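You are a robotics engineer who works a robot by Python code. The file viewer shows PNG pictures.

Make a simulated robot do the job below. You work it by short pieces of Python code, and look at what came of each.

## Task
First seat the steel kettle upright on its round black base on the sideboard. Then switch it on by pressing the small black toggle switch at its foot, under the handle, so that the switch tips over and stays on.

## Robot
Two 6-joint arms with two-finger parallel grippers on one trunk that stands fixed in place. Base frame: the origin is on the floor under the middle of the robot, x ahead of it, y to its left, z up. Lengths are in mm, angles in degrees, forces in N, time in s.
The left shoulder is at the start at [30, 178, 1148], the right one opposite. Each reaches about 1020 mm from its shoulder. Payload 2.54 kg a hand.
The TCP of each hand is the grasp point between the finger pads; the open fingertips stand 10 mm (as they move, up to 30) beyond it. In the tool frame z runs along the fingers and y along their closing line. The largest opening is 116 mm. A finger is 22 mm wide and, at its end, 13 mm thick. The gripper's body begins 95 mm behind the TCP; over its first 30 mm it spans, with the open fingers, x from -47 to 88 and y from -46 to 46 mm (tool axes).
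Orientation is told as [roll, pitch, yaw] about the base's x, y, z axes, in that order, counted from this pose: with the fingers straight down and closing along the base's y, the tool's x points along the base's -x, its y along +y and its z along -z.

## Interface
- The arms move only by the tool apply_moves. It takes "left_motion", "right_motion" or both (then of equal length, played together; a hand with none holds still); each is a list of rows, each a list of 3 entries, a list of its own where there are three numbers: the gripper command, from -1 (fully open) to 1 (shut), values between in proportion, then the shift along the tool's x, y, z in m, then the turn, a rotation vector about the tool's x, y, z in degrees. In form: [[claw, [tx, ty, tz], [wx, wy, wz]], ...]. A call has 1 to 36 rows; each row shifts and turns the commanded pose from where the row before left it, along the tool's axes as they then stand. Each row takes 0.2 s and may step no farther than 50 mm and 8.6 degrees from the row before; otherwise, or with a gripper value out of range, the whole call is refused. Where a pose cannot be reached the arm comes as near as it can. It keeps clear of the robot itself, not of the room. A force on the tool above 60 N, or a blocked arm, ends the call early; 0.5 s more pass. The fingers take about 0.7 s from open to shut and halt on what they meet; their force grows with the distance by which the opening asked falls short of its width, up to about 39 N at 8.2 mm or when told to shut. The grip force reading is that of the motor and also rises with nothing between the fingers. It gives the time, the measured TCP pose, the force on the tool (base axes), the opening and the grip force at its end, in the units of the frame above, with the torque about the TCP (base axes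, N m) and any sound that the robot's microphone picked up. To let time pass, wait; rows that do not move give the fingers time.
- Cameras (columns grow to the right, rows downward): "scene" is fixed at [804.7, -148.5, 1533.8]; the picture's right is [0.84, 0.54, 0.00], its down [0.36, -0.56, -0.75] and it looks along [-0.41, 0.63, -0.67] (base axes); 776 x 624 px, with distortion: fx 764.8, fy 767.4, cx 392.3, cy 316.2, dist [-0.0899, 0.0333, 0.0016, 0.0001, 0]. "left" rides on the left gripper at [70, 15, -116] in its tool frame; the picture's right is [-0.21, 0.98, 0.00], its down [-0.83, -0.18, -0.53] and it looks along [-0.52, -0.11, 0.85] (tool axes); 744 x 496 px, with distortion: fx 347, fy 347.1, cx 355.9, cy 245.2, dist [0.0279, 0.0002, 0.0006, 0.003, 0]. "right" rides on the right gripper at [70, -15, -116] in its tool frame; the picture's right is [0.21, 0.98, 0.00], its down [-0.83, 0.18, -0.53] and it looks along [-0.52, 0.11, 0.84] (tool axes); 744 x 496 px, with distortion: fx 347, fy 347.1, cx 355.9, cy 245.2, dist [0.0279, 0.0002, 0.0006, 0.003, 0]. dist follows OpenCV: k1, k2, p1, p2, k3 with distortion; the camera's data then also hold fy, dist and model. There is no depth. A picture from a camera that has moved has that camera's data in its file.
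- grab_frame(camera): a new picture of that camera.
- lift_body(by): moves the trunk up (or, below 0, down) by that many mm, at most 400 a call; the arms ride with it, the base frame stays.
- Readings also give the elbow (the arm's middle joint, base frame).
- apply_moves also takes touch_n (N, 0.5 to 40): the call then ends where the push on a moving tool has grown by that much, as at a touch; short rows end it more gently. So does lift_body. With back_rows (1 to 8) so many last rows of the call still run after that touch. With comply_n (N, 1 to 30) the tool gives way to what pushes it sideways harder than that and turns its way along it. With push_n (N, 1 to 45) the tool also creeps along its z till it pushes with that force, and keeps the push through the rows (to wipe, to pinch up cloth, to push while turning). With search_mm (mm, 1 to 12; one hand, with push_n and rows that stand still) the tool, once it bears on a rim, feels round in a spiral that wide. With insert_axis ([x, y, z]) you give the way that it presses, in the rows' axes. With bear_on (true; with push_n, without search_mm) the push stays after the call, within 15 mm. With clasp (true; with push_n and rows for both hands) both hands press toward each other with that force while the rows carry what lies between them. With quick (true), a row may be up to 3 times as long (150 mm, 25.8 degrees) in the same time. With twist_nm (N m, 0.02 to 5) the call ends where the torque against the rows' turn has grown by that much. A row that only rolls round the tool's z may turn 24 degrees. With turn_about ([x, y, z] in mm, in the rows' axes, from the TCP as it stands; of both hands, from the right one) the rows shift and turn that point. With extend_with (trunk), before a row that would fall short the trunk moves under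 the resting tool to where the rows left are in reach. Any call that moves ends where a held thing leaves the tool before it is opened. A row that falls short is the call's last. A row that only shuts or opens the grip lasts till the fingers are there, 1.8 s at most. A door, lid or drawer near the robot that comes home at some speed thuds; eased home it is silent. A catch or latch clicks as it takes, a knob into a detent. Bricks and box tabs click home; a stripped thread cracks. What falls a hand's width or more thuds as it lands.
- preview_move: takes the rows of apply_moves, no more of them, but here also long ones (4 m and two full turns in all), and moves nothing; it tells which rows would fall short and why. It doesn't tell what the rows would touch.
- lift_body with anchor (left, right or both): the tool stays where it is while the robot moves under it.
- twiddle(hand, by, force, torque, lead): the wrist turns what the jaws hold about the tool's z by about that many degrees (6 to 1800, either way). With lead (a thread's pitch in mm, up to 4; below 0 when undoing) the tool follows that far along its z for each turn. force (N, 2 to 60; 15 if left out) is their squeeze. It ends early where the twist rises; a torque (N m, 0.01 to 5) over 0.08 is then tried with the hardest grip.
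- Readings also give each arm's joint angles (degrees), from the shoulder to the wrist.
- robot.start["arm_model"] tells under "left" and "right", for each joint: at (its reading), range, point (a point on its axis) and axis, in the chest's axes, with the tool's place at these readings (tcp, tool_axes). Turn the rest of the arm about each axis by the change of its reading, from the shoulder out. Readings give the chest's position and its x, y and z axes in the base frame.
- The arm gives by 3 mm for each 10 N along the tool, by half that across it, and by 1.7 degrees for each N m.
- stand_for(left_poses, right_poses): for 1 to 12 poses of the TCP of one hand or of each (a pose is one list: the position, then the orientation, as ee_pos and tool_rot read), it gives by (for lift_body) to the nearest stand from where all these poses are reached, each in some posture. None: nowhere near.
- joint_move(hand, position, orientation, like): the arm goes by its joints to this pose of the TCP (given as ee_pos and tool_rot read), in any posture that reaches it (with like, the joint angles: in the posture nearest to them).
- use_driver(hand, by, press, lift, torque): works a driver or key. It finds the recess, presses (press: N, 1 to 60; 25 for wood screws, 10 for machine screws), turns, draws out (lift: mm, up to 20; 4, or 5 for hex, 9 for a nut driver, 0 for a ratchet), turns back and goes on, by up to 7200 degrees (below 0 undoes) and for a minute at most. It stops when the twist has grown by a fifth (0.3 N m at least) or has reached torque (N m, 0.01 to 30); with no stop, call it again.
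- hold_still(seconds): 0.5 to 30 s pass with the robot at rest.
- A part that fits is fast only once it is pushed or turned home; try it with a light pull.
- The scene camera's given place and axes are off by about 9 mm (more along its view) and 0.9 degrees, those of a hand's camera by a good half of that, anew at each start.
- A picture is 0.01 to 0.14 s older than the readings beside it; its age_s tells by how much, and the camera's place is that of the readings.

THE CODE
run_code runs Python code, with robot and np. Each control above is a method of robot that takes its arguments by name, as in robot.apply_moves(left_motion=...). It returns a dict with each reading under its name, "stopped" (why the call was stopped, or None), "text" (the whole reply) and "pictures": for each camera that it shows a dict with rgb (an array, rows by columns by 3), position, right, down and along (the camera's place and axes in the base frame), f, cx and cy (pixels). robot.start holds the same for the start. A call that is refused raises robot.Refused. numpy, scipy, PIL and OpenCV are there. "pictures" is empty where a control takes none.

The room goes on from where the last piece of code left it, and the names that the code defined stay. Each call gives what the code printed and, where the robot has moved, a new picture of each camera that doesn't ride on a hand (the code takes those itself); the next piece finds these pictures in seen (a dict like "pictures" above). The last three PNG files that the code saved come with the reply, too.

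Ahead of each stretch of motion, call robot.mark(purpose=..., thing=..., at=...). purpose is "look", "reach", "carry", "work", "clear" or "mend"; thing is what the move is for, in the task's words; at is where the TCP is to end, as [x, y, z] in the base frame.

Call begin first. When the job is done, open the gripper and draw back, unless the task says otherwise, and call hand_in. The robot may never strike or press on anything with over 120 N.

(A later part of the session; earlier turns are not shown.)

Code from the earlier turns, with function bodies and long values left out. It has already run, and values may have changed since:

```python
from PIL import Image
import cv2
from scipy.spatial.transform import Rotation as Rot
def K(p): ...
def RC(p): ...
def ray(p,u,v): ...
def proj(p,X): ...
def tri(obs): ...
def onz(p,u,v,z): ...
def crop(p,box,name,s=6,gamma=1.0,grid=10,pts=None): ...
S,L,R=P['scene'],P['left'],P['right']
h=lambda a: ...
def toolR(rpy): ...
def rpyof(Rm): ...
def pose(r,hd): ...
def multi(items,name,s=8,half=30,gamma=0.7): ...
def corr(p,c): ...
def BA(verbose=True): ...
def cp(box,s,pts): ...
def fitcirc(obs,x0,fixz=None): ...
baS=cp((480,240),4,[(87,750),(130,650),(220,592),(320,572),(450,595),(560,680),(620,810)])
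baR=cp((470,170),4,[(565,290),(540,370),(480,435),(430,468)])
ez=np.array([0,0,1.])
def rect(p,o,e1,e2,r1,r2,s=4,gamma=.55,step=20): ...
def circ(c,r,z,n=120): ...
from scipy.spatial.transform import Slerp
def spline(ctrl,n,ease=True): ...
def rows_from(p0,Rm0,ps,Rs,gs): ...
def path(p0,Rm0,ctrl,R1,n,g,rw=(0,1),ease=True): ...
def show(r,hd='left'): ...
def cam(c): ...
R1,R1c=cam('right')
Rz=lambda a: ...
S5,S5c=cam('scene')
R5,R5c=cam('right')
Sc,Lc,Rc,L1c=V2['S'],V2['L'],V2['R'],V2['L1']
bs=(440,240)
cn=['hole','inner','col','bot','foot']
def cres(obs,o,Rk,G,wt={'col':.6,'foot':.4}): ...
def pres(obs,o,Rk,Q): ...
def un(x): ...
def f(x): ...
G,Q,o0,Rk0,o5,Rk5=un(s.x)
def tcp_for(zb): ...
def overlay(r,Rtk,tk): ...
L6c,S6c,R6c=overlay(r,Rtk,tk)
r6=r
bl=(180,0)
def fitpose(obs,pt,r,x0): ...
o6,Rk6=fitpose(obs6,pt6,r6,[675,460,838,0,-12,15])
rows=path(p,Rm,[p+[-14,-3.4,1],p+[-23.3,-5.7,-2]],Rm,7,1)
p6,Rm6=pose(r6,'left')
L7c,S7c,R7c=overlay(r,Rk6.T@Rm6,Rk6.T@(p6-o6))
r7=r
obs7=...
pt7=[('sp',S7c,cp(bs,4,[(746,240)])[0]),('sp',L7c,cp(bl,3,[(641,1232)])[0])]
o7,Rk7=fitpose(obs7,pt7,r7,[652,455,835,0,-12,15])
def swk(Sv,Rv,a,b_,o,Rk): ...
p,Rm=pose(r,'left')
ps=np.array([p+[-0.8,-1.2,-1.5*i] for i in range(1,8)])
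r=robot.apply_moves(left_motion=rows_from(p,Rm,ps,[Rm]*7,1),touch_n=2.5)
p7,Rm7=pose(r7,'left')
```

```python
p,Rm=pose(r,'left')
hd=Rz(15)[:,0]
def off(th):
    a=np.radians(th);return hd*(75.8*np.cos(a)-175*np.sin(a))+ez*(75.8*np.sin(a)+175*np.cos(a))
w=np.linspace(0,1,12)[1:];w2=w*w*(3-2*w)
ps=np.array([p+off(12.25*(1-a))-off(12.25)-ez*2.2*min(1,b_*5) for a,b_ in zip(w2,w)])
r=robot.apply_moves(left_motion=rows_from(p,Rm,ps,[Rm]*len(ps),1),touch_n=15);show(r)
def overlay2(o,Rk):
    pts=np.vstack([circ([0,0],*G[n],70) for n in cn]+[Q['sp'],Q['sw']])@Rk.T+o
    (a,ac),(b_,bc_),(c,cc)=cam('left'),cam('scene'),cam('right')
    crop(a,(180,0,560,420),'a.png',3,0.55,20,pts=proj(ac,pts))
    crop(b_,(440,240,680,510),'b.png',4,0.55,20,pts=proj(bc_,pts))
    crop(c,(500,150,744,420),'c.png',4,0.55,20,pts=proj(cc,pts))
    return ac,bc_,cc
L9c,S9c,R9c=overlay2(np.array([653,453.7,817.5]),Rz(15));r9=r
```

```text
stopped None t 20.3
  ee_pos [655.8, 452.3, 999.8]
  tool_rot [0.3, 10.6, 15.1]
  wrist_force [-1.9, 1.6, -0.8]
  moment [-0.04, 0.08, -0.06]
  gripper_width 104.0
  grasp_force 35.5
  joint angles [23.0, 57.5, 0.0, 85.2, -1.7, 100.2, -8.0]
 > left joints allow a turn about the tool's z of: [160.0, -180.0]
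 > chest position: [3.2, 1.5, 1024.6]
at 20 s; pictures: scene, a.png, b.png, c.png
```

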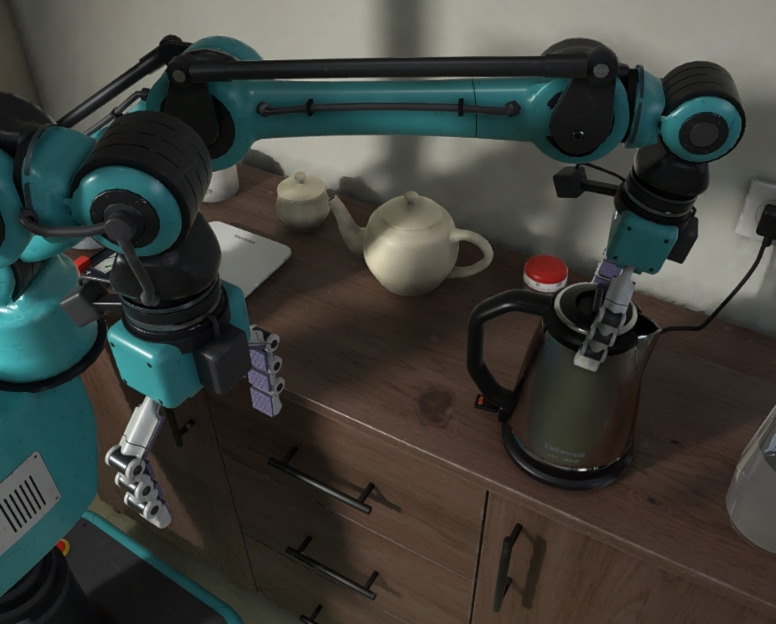

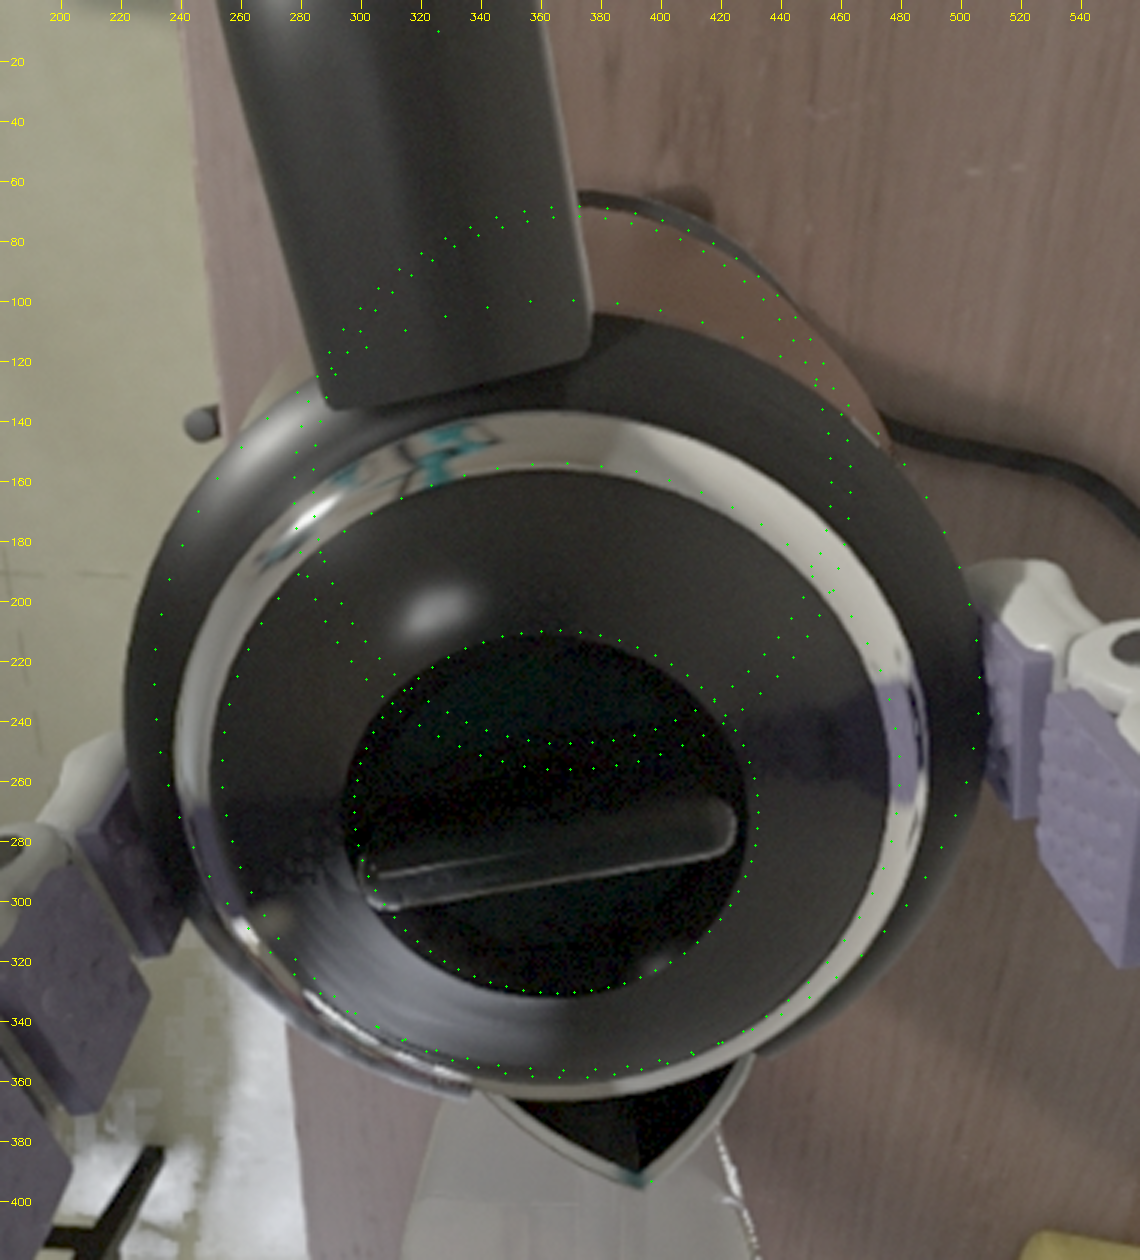

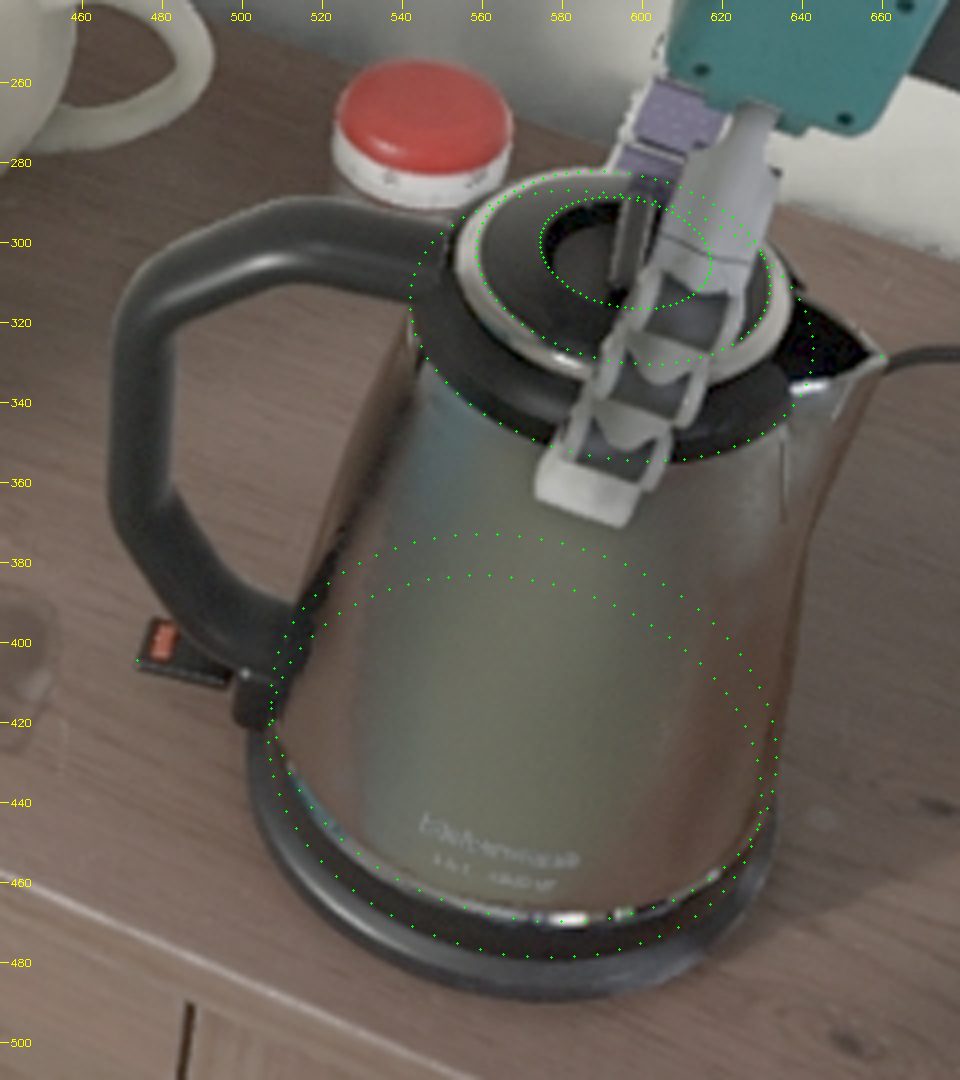

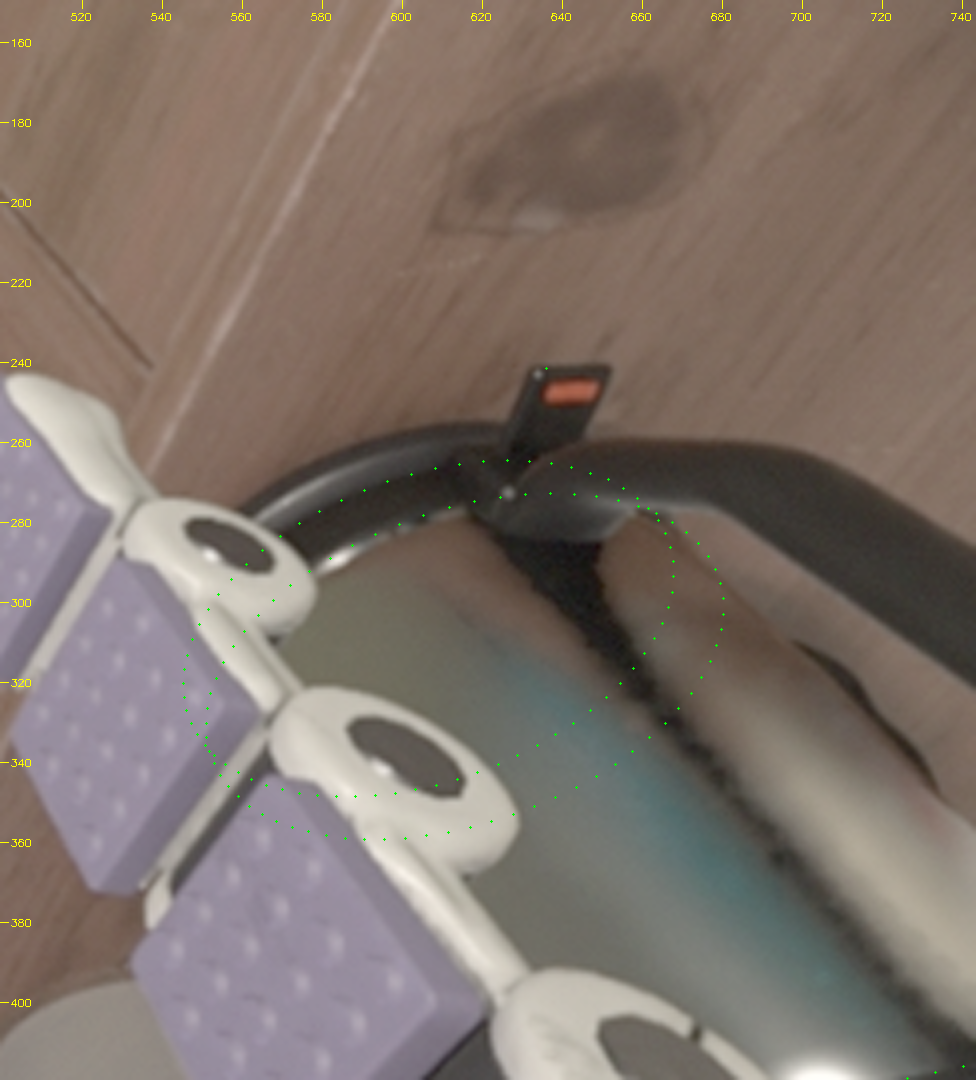

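```python
ko=np.array([653,453.7,0])
rz=lambda r_,z,t=0:ko-hd*r_+ez*z+Rz(15)[:,1]*t
p,Rm=pose(r,'left')
Rpress=toolR([0,-40,15])
ctrl=[rz(8,1024),rz(90,1042),rz(198,1030),rz(194,930),rz(174,897),rz(156,880)]
n=16
ps,w=spline([p]+ctrl,n)
Rs=Slerp([0,1],Rot.from_matrix([Rm,Rpress]))(np.clip(w/0.8,0,1)).as_matrix()
gs=np.clip(-1+2*(w-0.52)/0.33,-1,1)
for q,Rq,g_ in zip(ps,Rs,gs):
    e=q+Rq@[-11,0,30];print(round((ko-q)@hd),round(q[2]),'edge',round((ko-e)@hd),round(e[2]),round(g_,2))
rows=rows_from(p,Rm,ps,Rs,gs)
pv=robot.preview_move(left_motion=rows)['text'];print(pv)
if pv.startswith('every'):
    robot.mark(purpose='clear',thing='steel kettle',at=p.tolist())
    r=robot.apply_moves(left_motion=[[-1,[0,0,0],[0,0,0]]]);show(r)
    if r['stopped'] is None and r['left_gripper_width']>113:
        robot.mark(purpose='reach',thing='toggle switch',at=ctrl[-1].tolist())
        r=robot.apply_moves(left_motion=rows);show(r)
    (La,Lac),(Sa,Sac),(Ra,Rac)=cam('left'),cam('scene'),cam('right');ra=r
    crop(La,(0,0,744,496),'a.png',2,0.55,50)
    crop(Sa,(400,330,540,450),'b.png',8,0.55,10)
    crop(Ra,(590,170,744,310),'c.png',7,0.55,10)
```

```text
-1 1003 edge -6 972 -1.0
6 1012 edge 0 981 -1.0
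21 1021 edge 12 990 -1.0
41 1029 edge 31 998 -1.0
67 1034 edge 54 1004 -1.0
96 1036 edge 81 1008 -1.0
128 1035 edge 109 1009 -1.0
159 1028 edge 138 1004 -1.0
184 1009 edge 161 987 -0.56
193 979 edge 168 960 -0.01
192 950 edge 165 933 0.5
186 925 edge 158 909 0.96
176 905 edge 149 889 1.0
166 891 edge 139 875 1.0
159 883 edge 131 867 1.0
156 880 edge 128 864 1.0
every row is in reach
stopped None t 21.9
  ee_pos [655.5, 452.5, 999.8]
  tool_rot [0.3, 10.6, 15.2]
  wrist_force [-0.6, 0.5, -0.9]
  moment [-0.01, 0.01, 0.02]
  gripper_width 116.1
  grasp_force 0.0
  joint angles [23.1, 57.3, 0.0, 85.3, -1.7, 100.2, -8.1]
 > left joints allow a turn about the tool's z of: [160.0, -180.0]
 > chest position: [3.6, 1.2, 1024.6]
stopped None t 26.1
  ee_pos [504.5, 415.2, 878.7]
  tool_rot [0.2, -40.0, 14.9]
  wrist_force [1.2, 0.0, -0.8]
  moment [-0.01, 0.05, -0.03]
  gripper_width 0.0
  grasp_force 32.2
  joint angles [31.2, 20.6, 0.0, 152.9, 13.1, 51.6, -20.9]
 > left joints allow a turn about the tool's z of: [150.0, -190.0]
 > chest position: [3.0, 1.4, 1026.0]
at 26 s; pictures: scene, a.png, b.png, c.png
```

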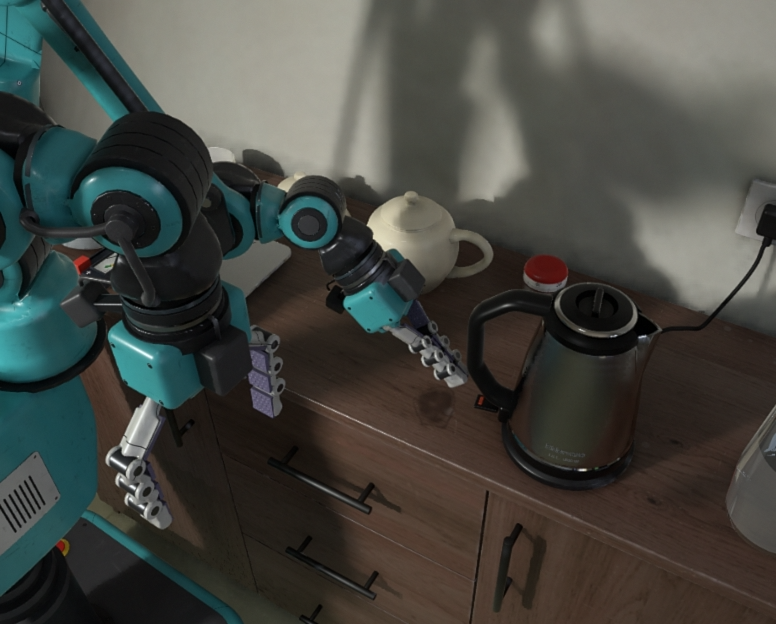

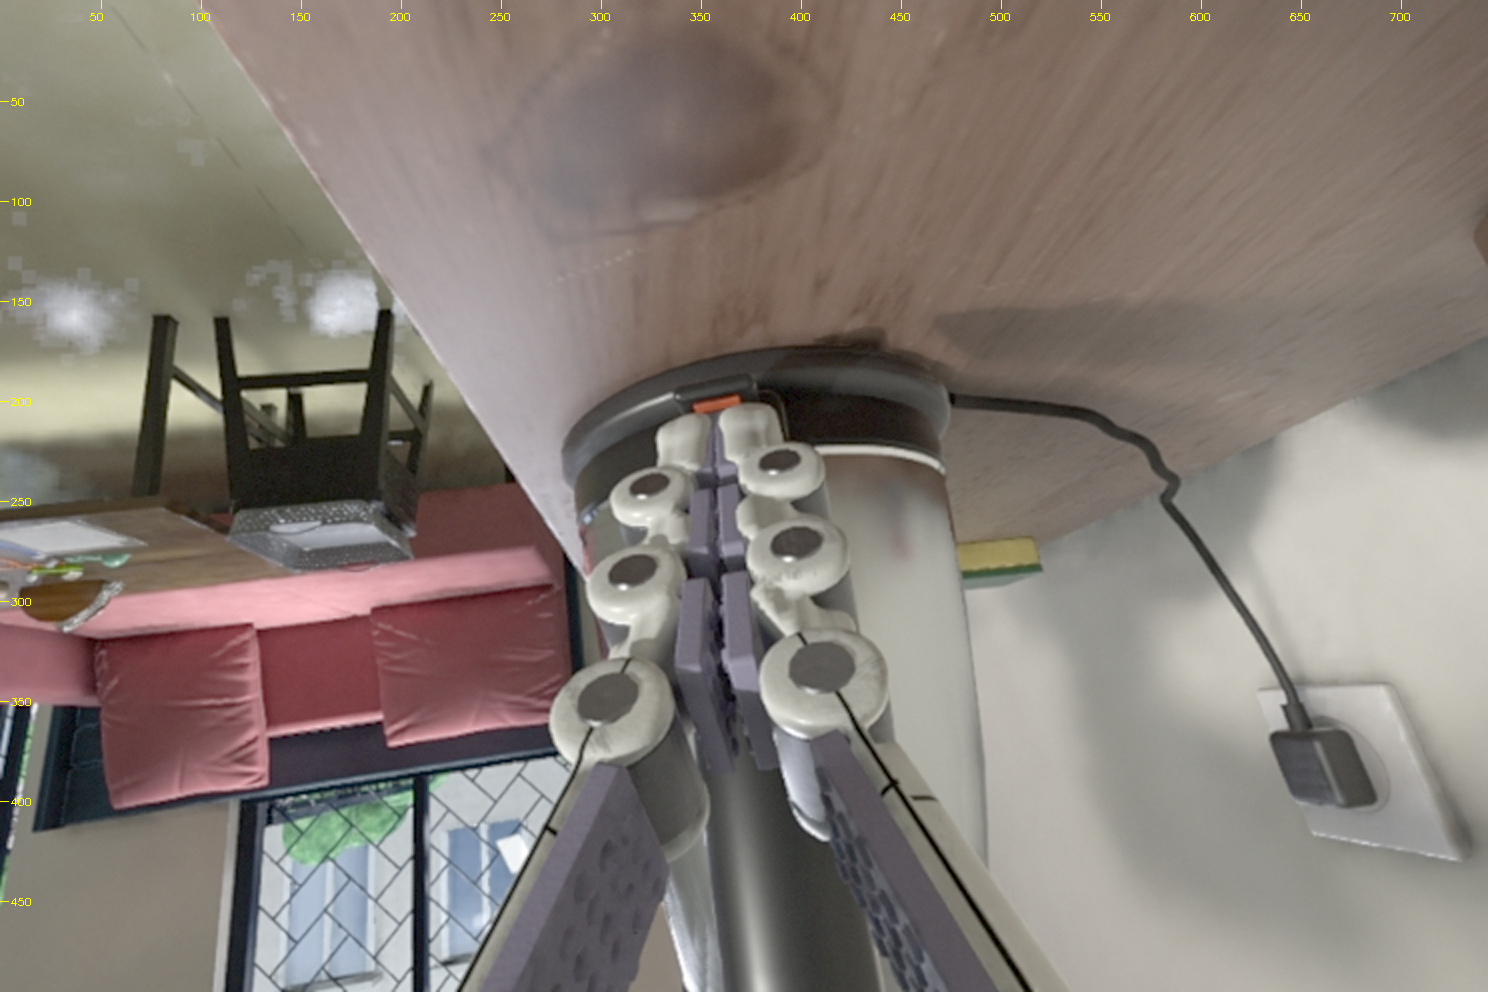

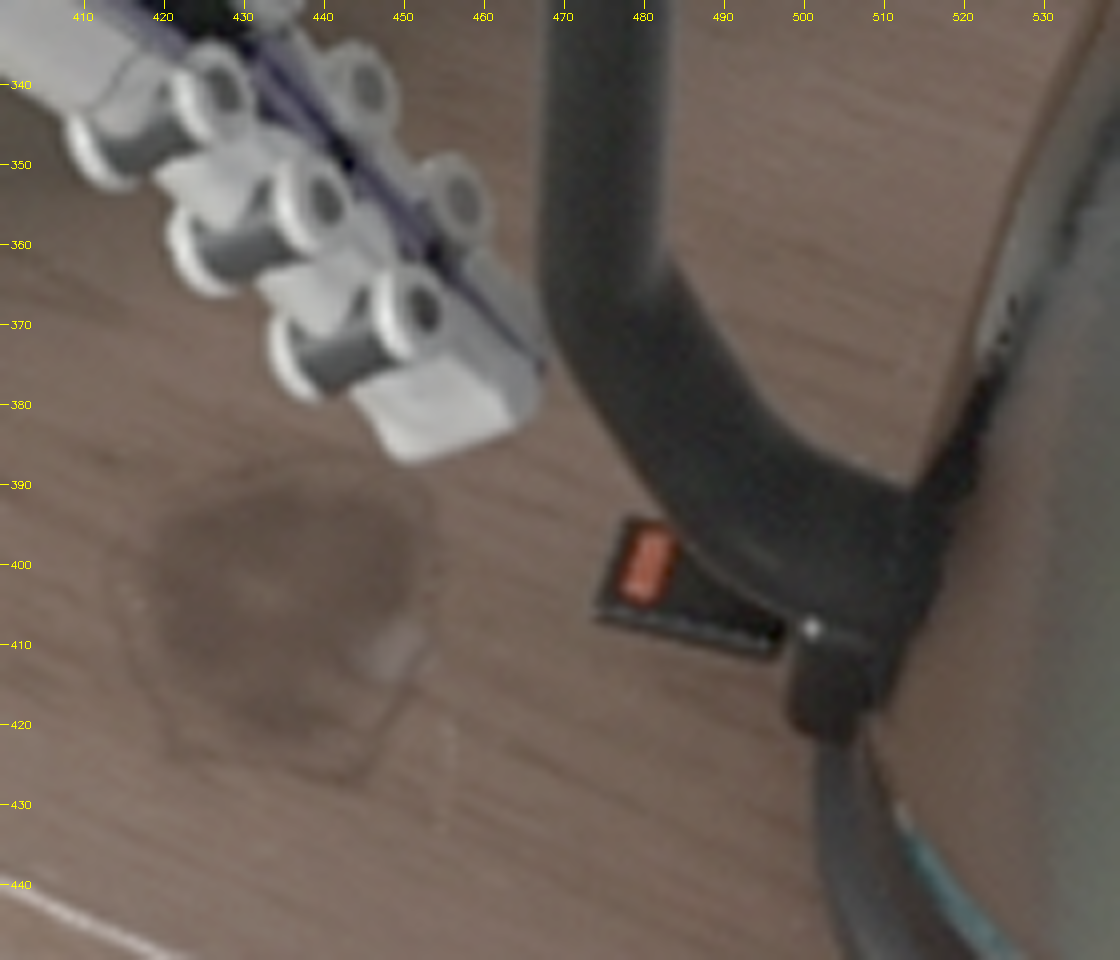

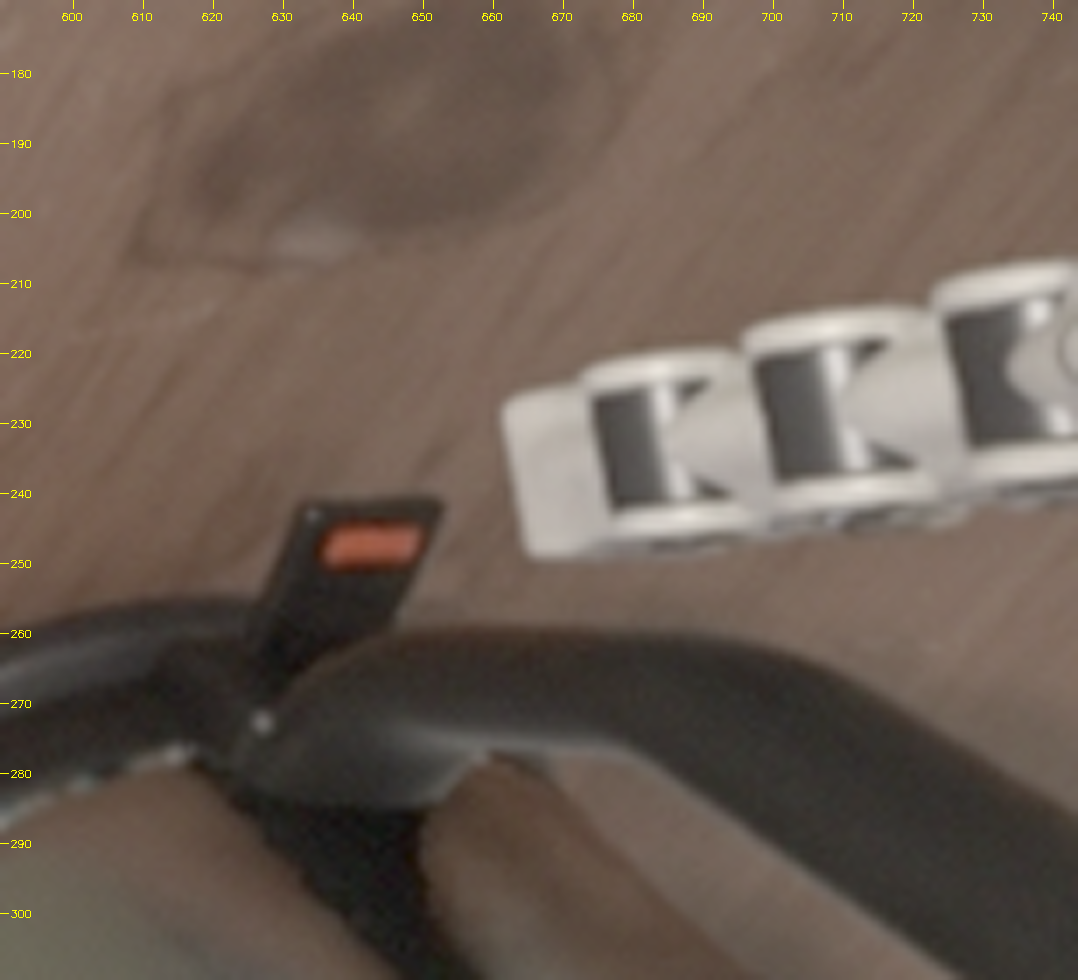

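```python
p,Rm=pose(r,'left')
lat=Rz(15)[:,1]
k=lambda X:np.array([(ko-X)@hd,(X-ko)@lat,X[2]])
lamp,e=tri([(Sac,480.4,400.2),(Rac,642.6,247.5),(Lac,h(717),h(404))]);print('lamp',k(lamp),e)
c1,e=tri([(Sac,474.2,405.3),(Rac,633.8,241.8),(Lac,h(677),h(393))]);print('corner near',k(c1),e)
c2,e=tri([(Sac,477.7,394),(Rac,653,241),(Lac,h(754),h(380))]);print('corner far',k(c2),e)
def onlat(pv,u,v,t):
    a,d=ray(pv,u,v);return a+d*((ko+lat*t-a)@lat)/(d@lat)
print('tcp',k(p))
X=onlat(Sac,467.8,376,k(p)[1]);print('pad upper corner',k(X),Rm.T@(X-p))
print('switch near edge',k(onlat(Sac,474.2,405.8,k(c1)[1])),k(onlat(Sac,496,410.3,k(c1)[1])))
X,e=tri([(Sac,501,408),(Rac,627,272.7)]);print('housing',k(X),e)
a=rect(Sac,ko,-hd,ez,(60,180),(800,920),6,step=10);b_=rect(Rac,ko,-hd,ez,(60,180),(800,920),6,step=10)
Image.fromarray(np.hstack([a,b_])).save('a.png')
crop(La,(300,160,420,260),'b.png',8,0.55,10,pts=proj(Lac,p+np.array([[11,y,z] for y in(-13,0,13) for z in (20,25,30)])@Rm.T))
```

```text
lamp [109.19  -1.43 834.  ] [0.5, 0.6, 0.3]
corner near [115.19 -10.67 831.45] [0.6, 0.3, 0.4]
corner far [115.14   9.57 831.57] [0.3, 0.3, 0.4]
tcp [153.4    1.25 878.7 ]
pad upper corner [128.12   1.25 867.93] [-12.45  -0.04  24.5 ]
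switch near edge [115.01 -10.67 831.41] [ 87.9  -10.67 832.42]
housing [ 81.67 -15.56 844.41] [0.2, 0.2]
at 26 s; pictures: a.png, b.png
```

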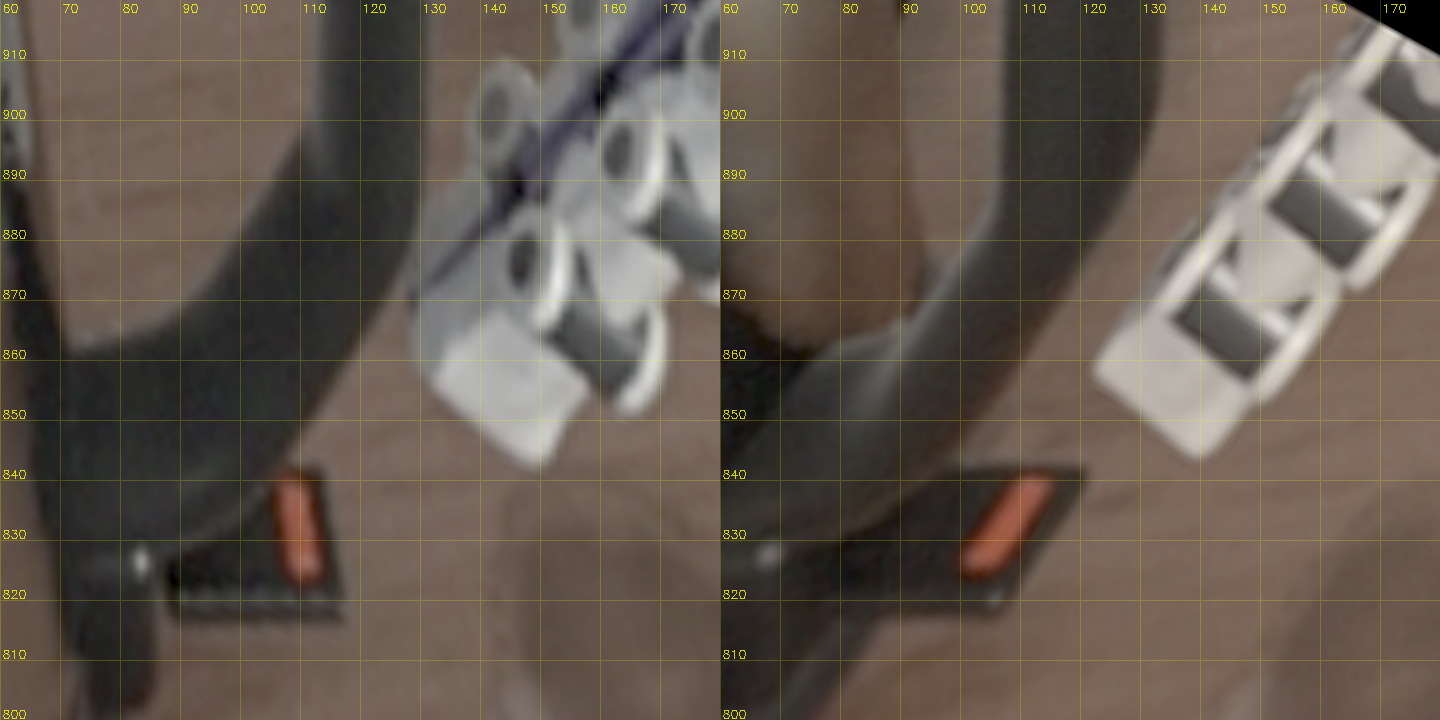

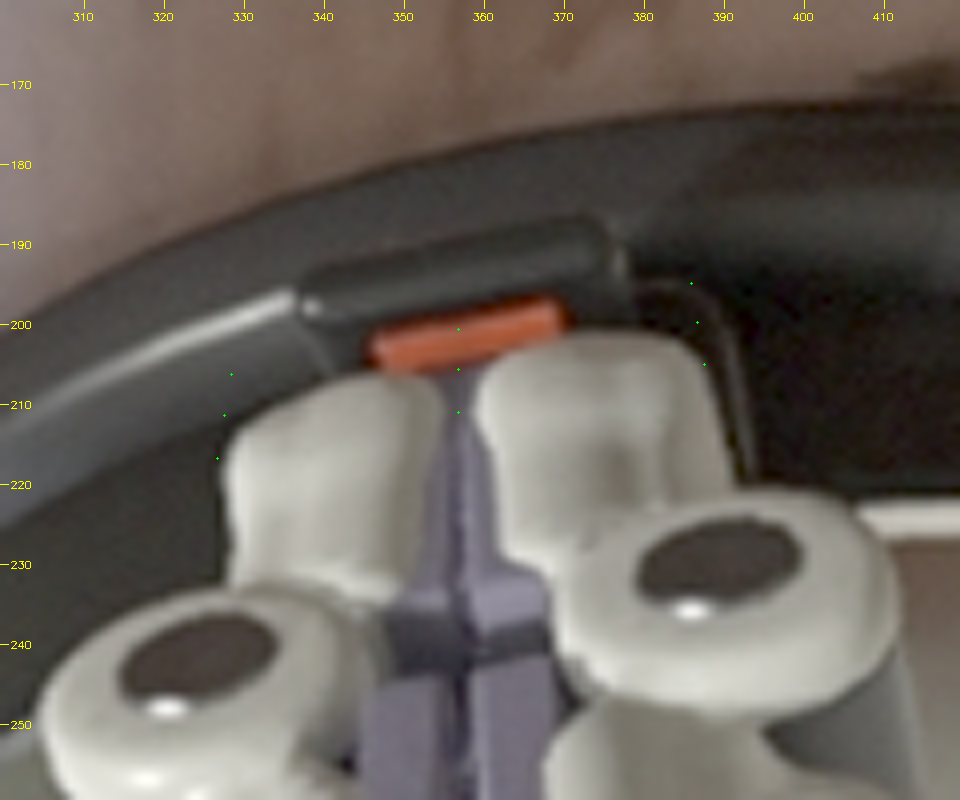

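```python
p,Rm=pose(r,'left')
ps=[rz(148,872,0.6),rz(141.5,863,0),rz(136.5,856,-0.5),rz(134.8,852,-0.5)]+[rz(134.8-0.22*i,852-1.1*i,-0.5) for i in range(1,15)]
robot.mark(purpose='work',thing='toggle switch',at=ps[-1].tolist())
rows=rows_from(p,Rm,np.array(ps),[Rm]*len(ps),1)
print(robot.preview_move(left_motion=rows)['text'])
r=robot.apply_moves(left_motion=rows,touch_n=6);show(r);print(k(pose(r,'left')[0]))
(Lb,Lbc),(Sb,Sbc),(Rb,Rbc)=cam('left'),cam('scene'),cam('right');rb=r
crop(Lb,(260,130,480,290),'a.png',5,0.55,10)
crop(Sb,(420,340,560,460),'b.png',8,0.55,10)
crop(Rb,(570,190,724,320),'c.png',7,0.55,10)
```

```text
every row is in reach
stopped stopped in row 15 (left hand): the force on the tool changed by as much as was asked; the commanded pose now lies on the row's line, as far along as the tool got t 30.1
  ee_pos [525.3, 416.9, 843.5]
  tool_rot [0.2, -40.0, 14.9]
  wrist_force [-0.3, -0.7, 0.0]
  moment [-0.02, 0.01, 0.02]
  gripper_width 0.0
  grasp_force 33.1
  joint angles [30.0, 29.0, 0.0, 158.2, 12.1, 51.3, -19.3]
 > left joints allow a turn about the tool's z of: [150.0, -190.0]
 > chest position: [3.0, 1.3, 1026.0]
 > heard: click
 > stopped in row 15 (left hand): the force on the tool changed by as much as was asked; the commanded pose now lies on the row's line, as far along as the tool got
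[132.87  -2.49 843.5 ]
at 30 s; pictures: scene, a.png, b.png, c.png
```

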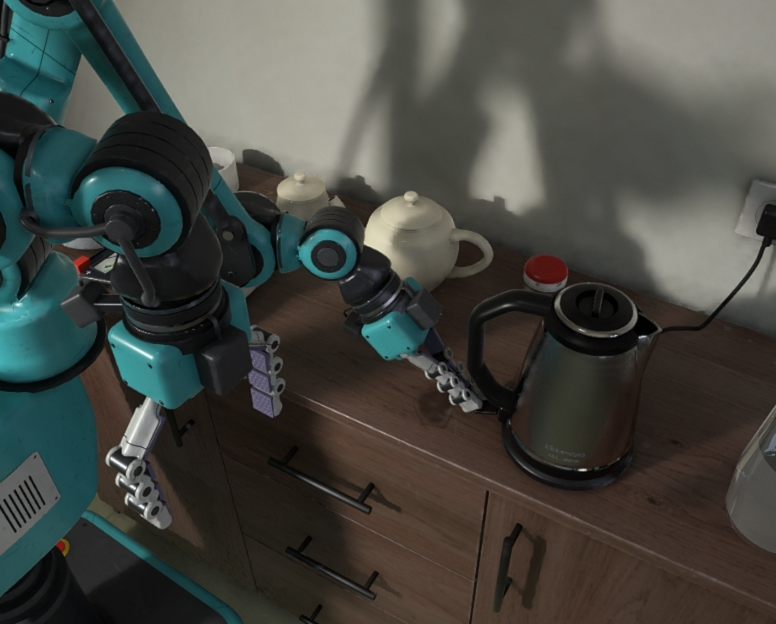

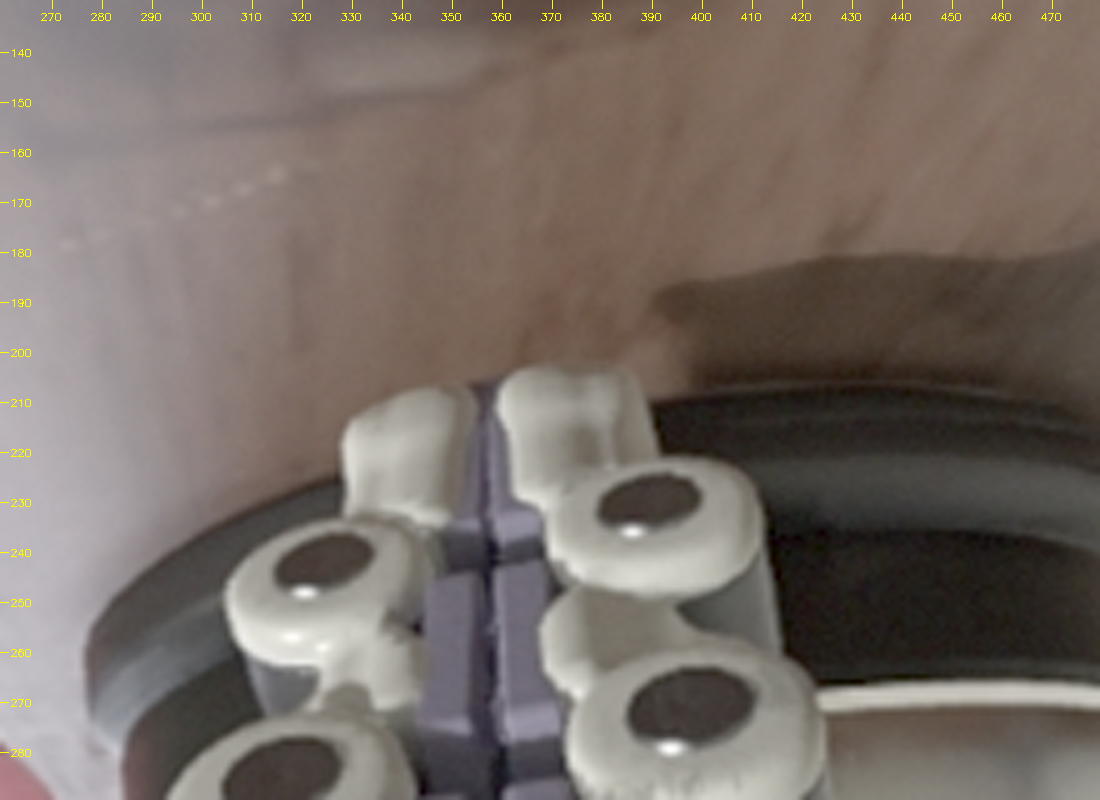

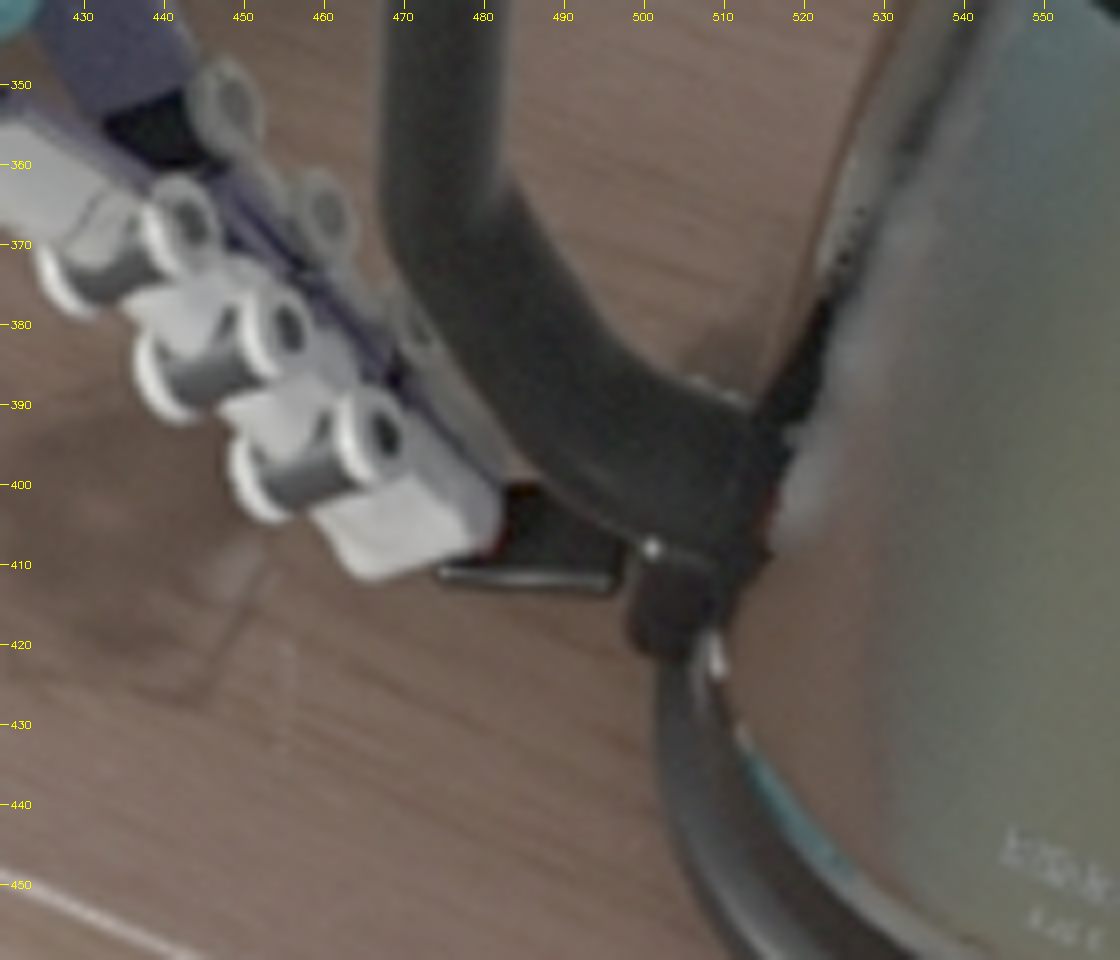

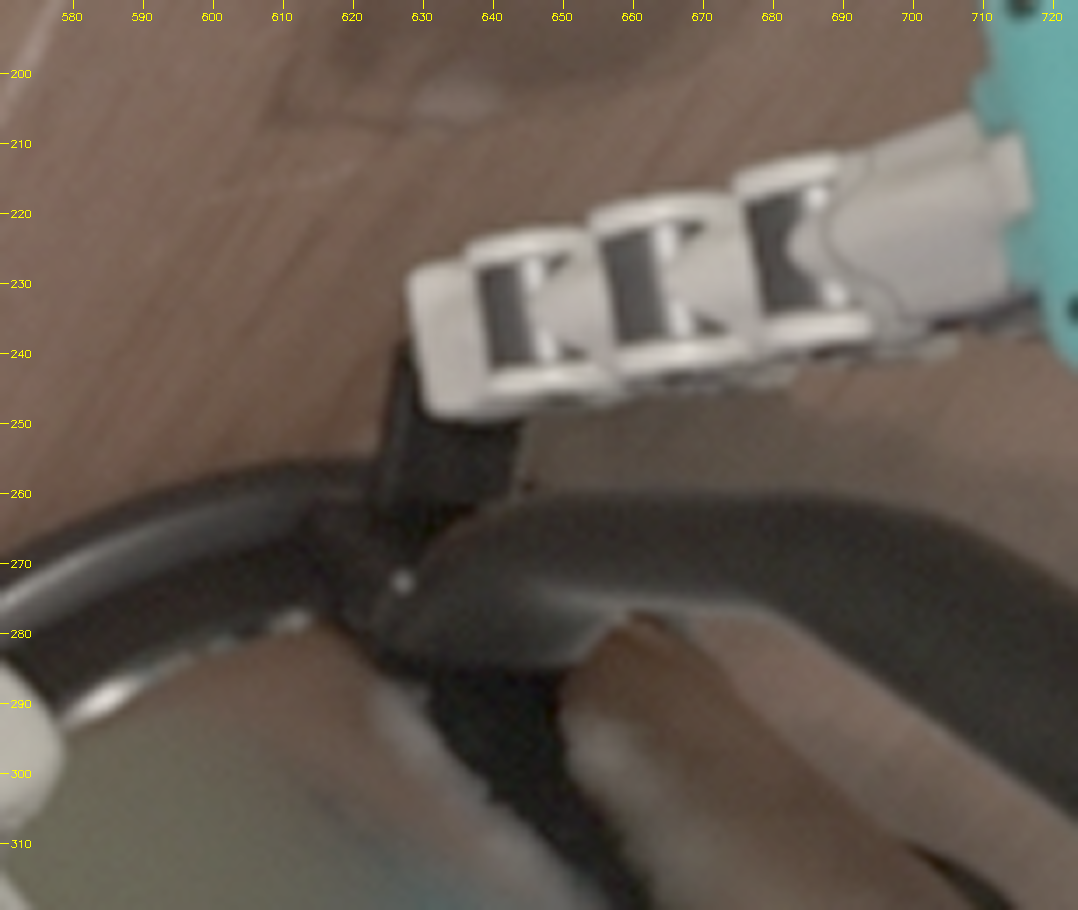

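```python
p,Rm=pose(r,'left')
end=rz(215,945,-5)
rows=path(p,Rm,[p-Rm[:,2]*50,end],Rm,8,lambda w:np.clip(1-2*(w-0.3)/0.55,-1,1))
pv=robot.preview_move(left_motion=rows)['text'];print(pv)
robot.mark(purpose='clear',thing='toggle switch',at=end.tolist())
if pv.startswith('every'):
    r=robot.apply_moves(left_motion=rows);show(r)
(Ld,Ldc),(Sd,Sdc),(Rd,Rdc)=cam('left'),cam('scene'),cam('right')
crop(Ld,(240,80,500,300),'a.png',4,0.55,20)
pts=np.vstack([circ([0,0],*G[n],70) for n in cn]+[Q['sp'],Q['sw']])@Rz(15).T+[653,453.7,817.5]
crop(Sd,(440,260,680,510),'b.png',4,0.55,20,pts=proj(Sdc,pts))
crop(Rd,(590,170,744,310),'c.png',7,0.55,10)
```

```text
every row is in reach
stopped None t 32.3
  ee_pos [447.3, 393.6, 943.2]
  tool_rot [-0.1, -40.1, 15.0]
  wrist_force [-0.7, -0.1, -0.7]
  moment [-0.02, -0.02, 0.01]
  gripper_width 115.8
  grasp_force 0.0
  joint angles [33.4, 0.4, 0.0, 139.3, 15.0, 52.3, -23.6]
 > left joints allow a turn about the tool's z of: [150.0, -190.0]
 > chest position: [2.8, 1.2, 1026.0]
at 32 s; pictures: scene, a.png, b.png, c.png
```

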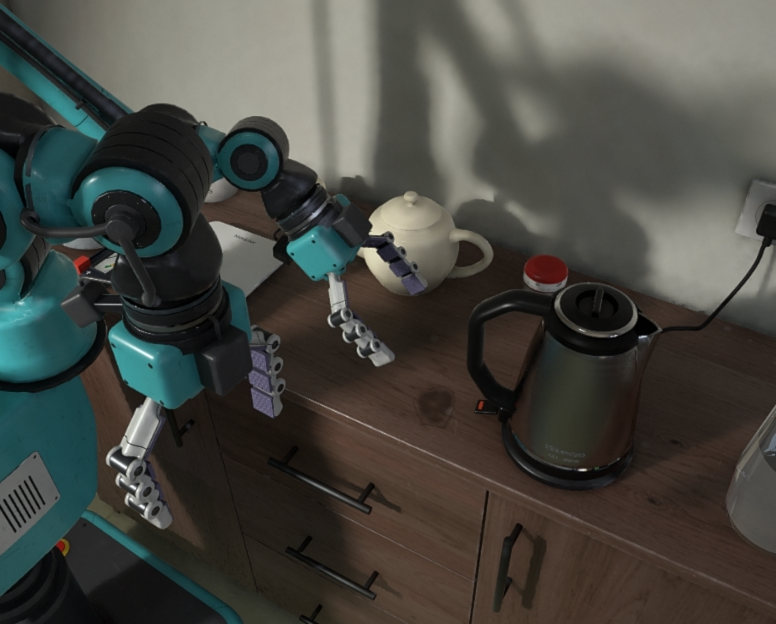

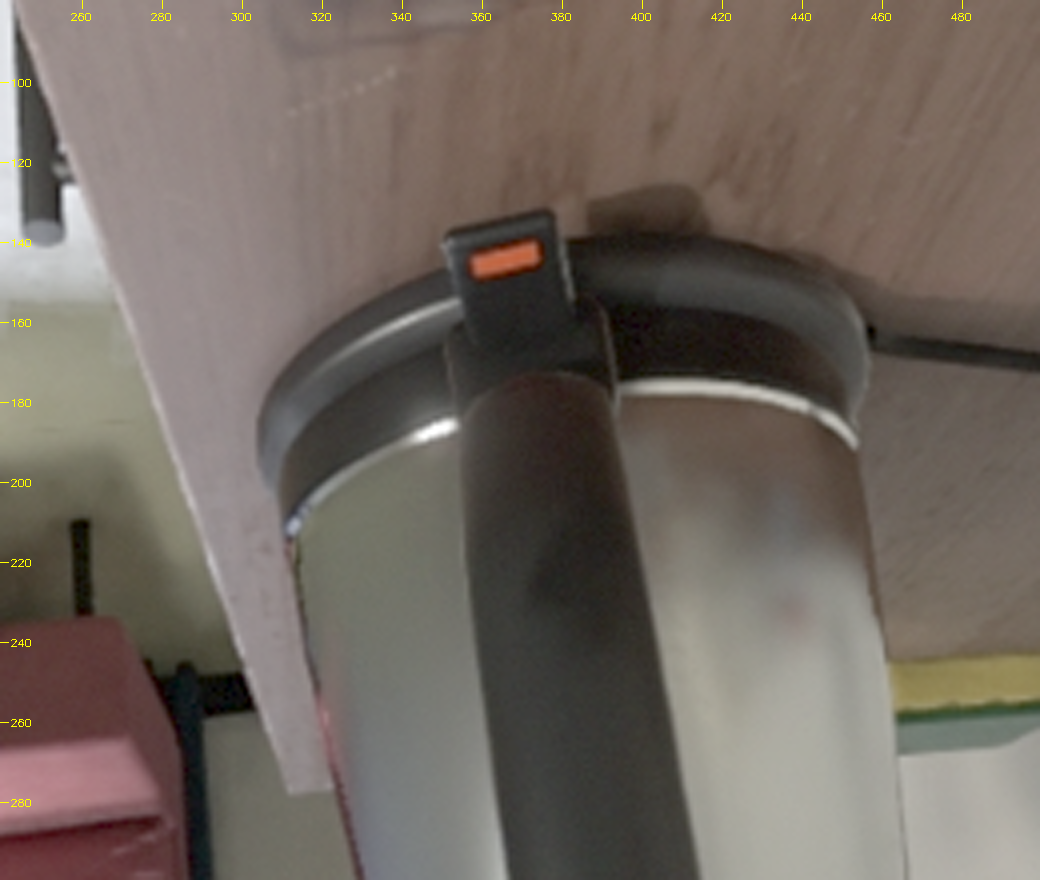

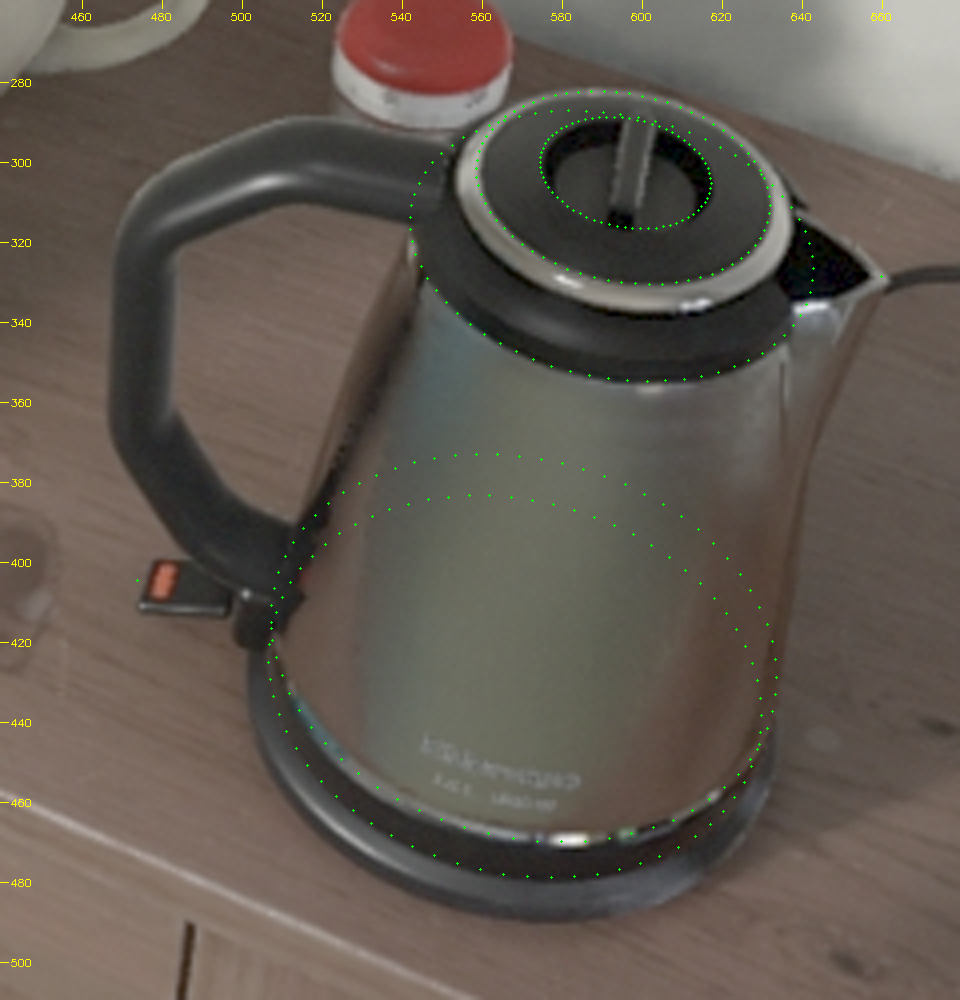

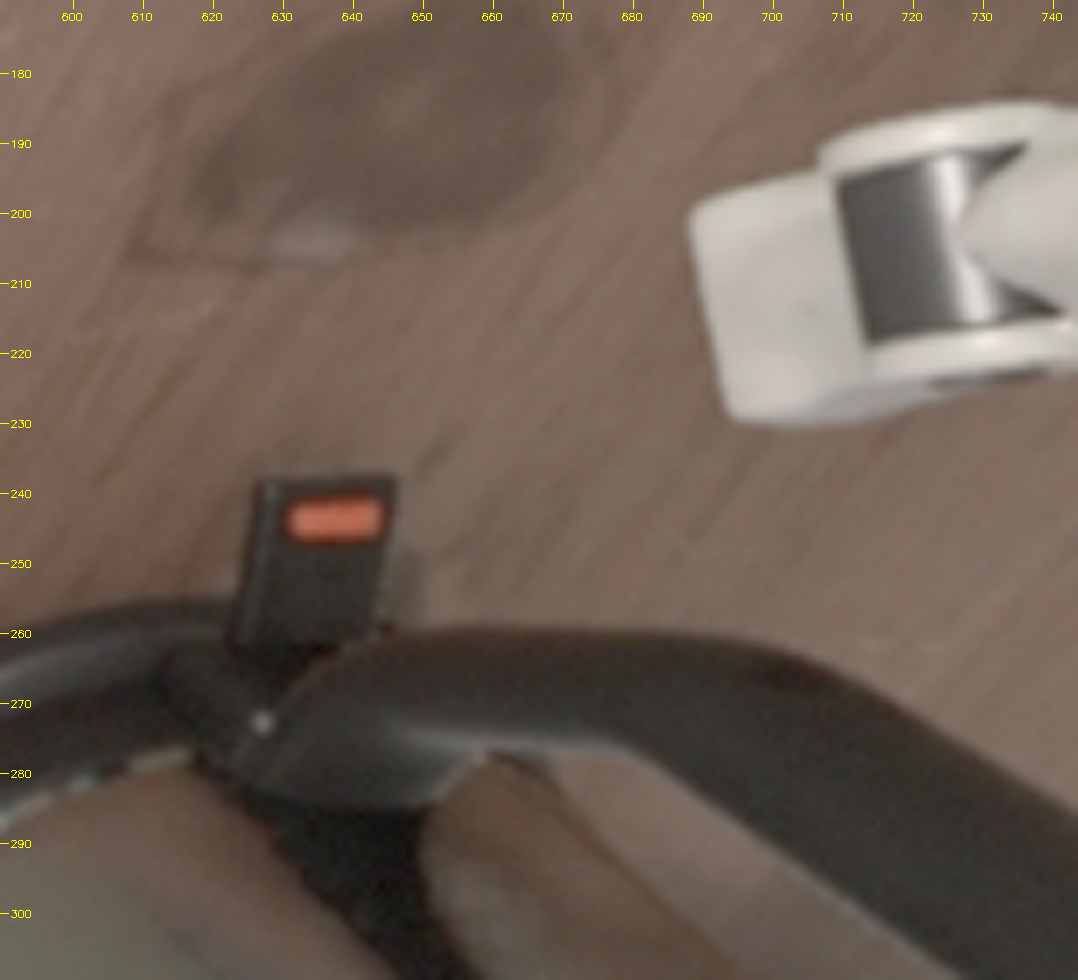

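```python
l2,e=tri([(Sdc,*cp((440,260),4,[(164,581)])[0]),(Rdc,637.4,243.7),(Ldc,*cp((240,80),4,[(506,259)])[0])]);print('lamp before',k(lamp),'after',k(l2),e)
Image.fromarray(np.hstack([S['rgb'],Sd['rgb']])).save('a.png')
box=(590,160,700,230)
Image.fromarray(cv2.resize(np.hstack([R1['rgb'][160:230,590:700],Rd['rgb'][160:230,590:700]]),None,fx=6,fy=6,interpolation=cv2.INTER_CUBIC)).save('b.png')
```

```text
lamp before [109.19  -1.43 834.  ] after [108.6   -0.56 824.76] [0.5, 0.7, 0.4]
at 32 s; pictures: a.png, b.png
```

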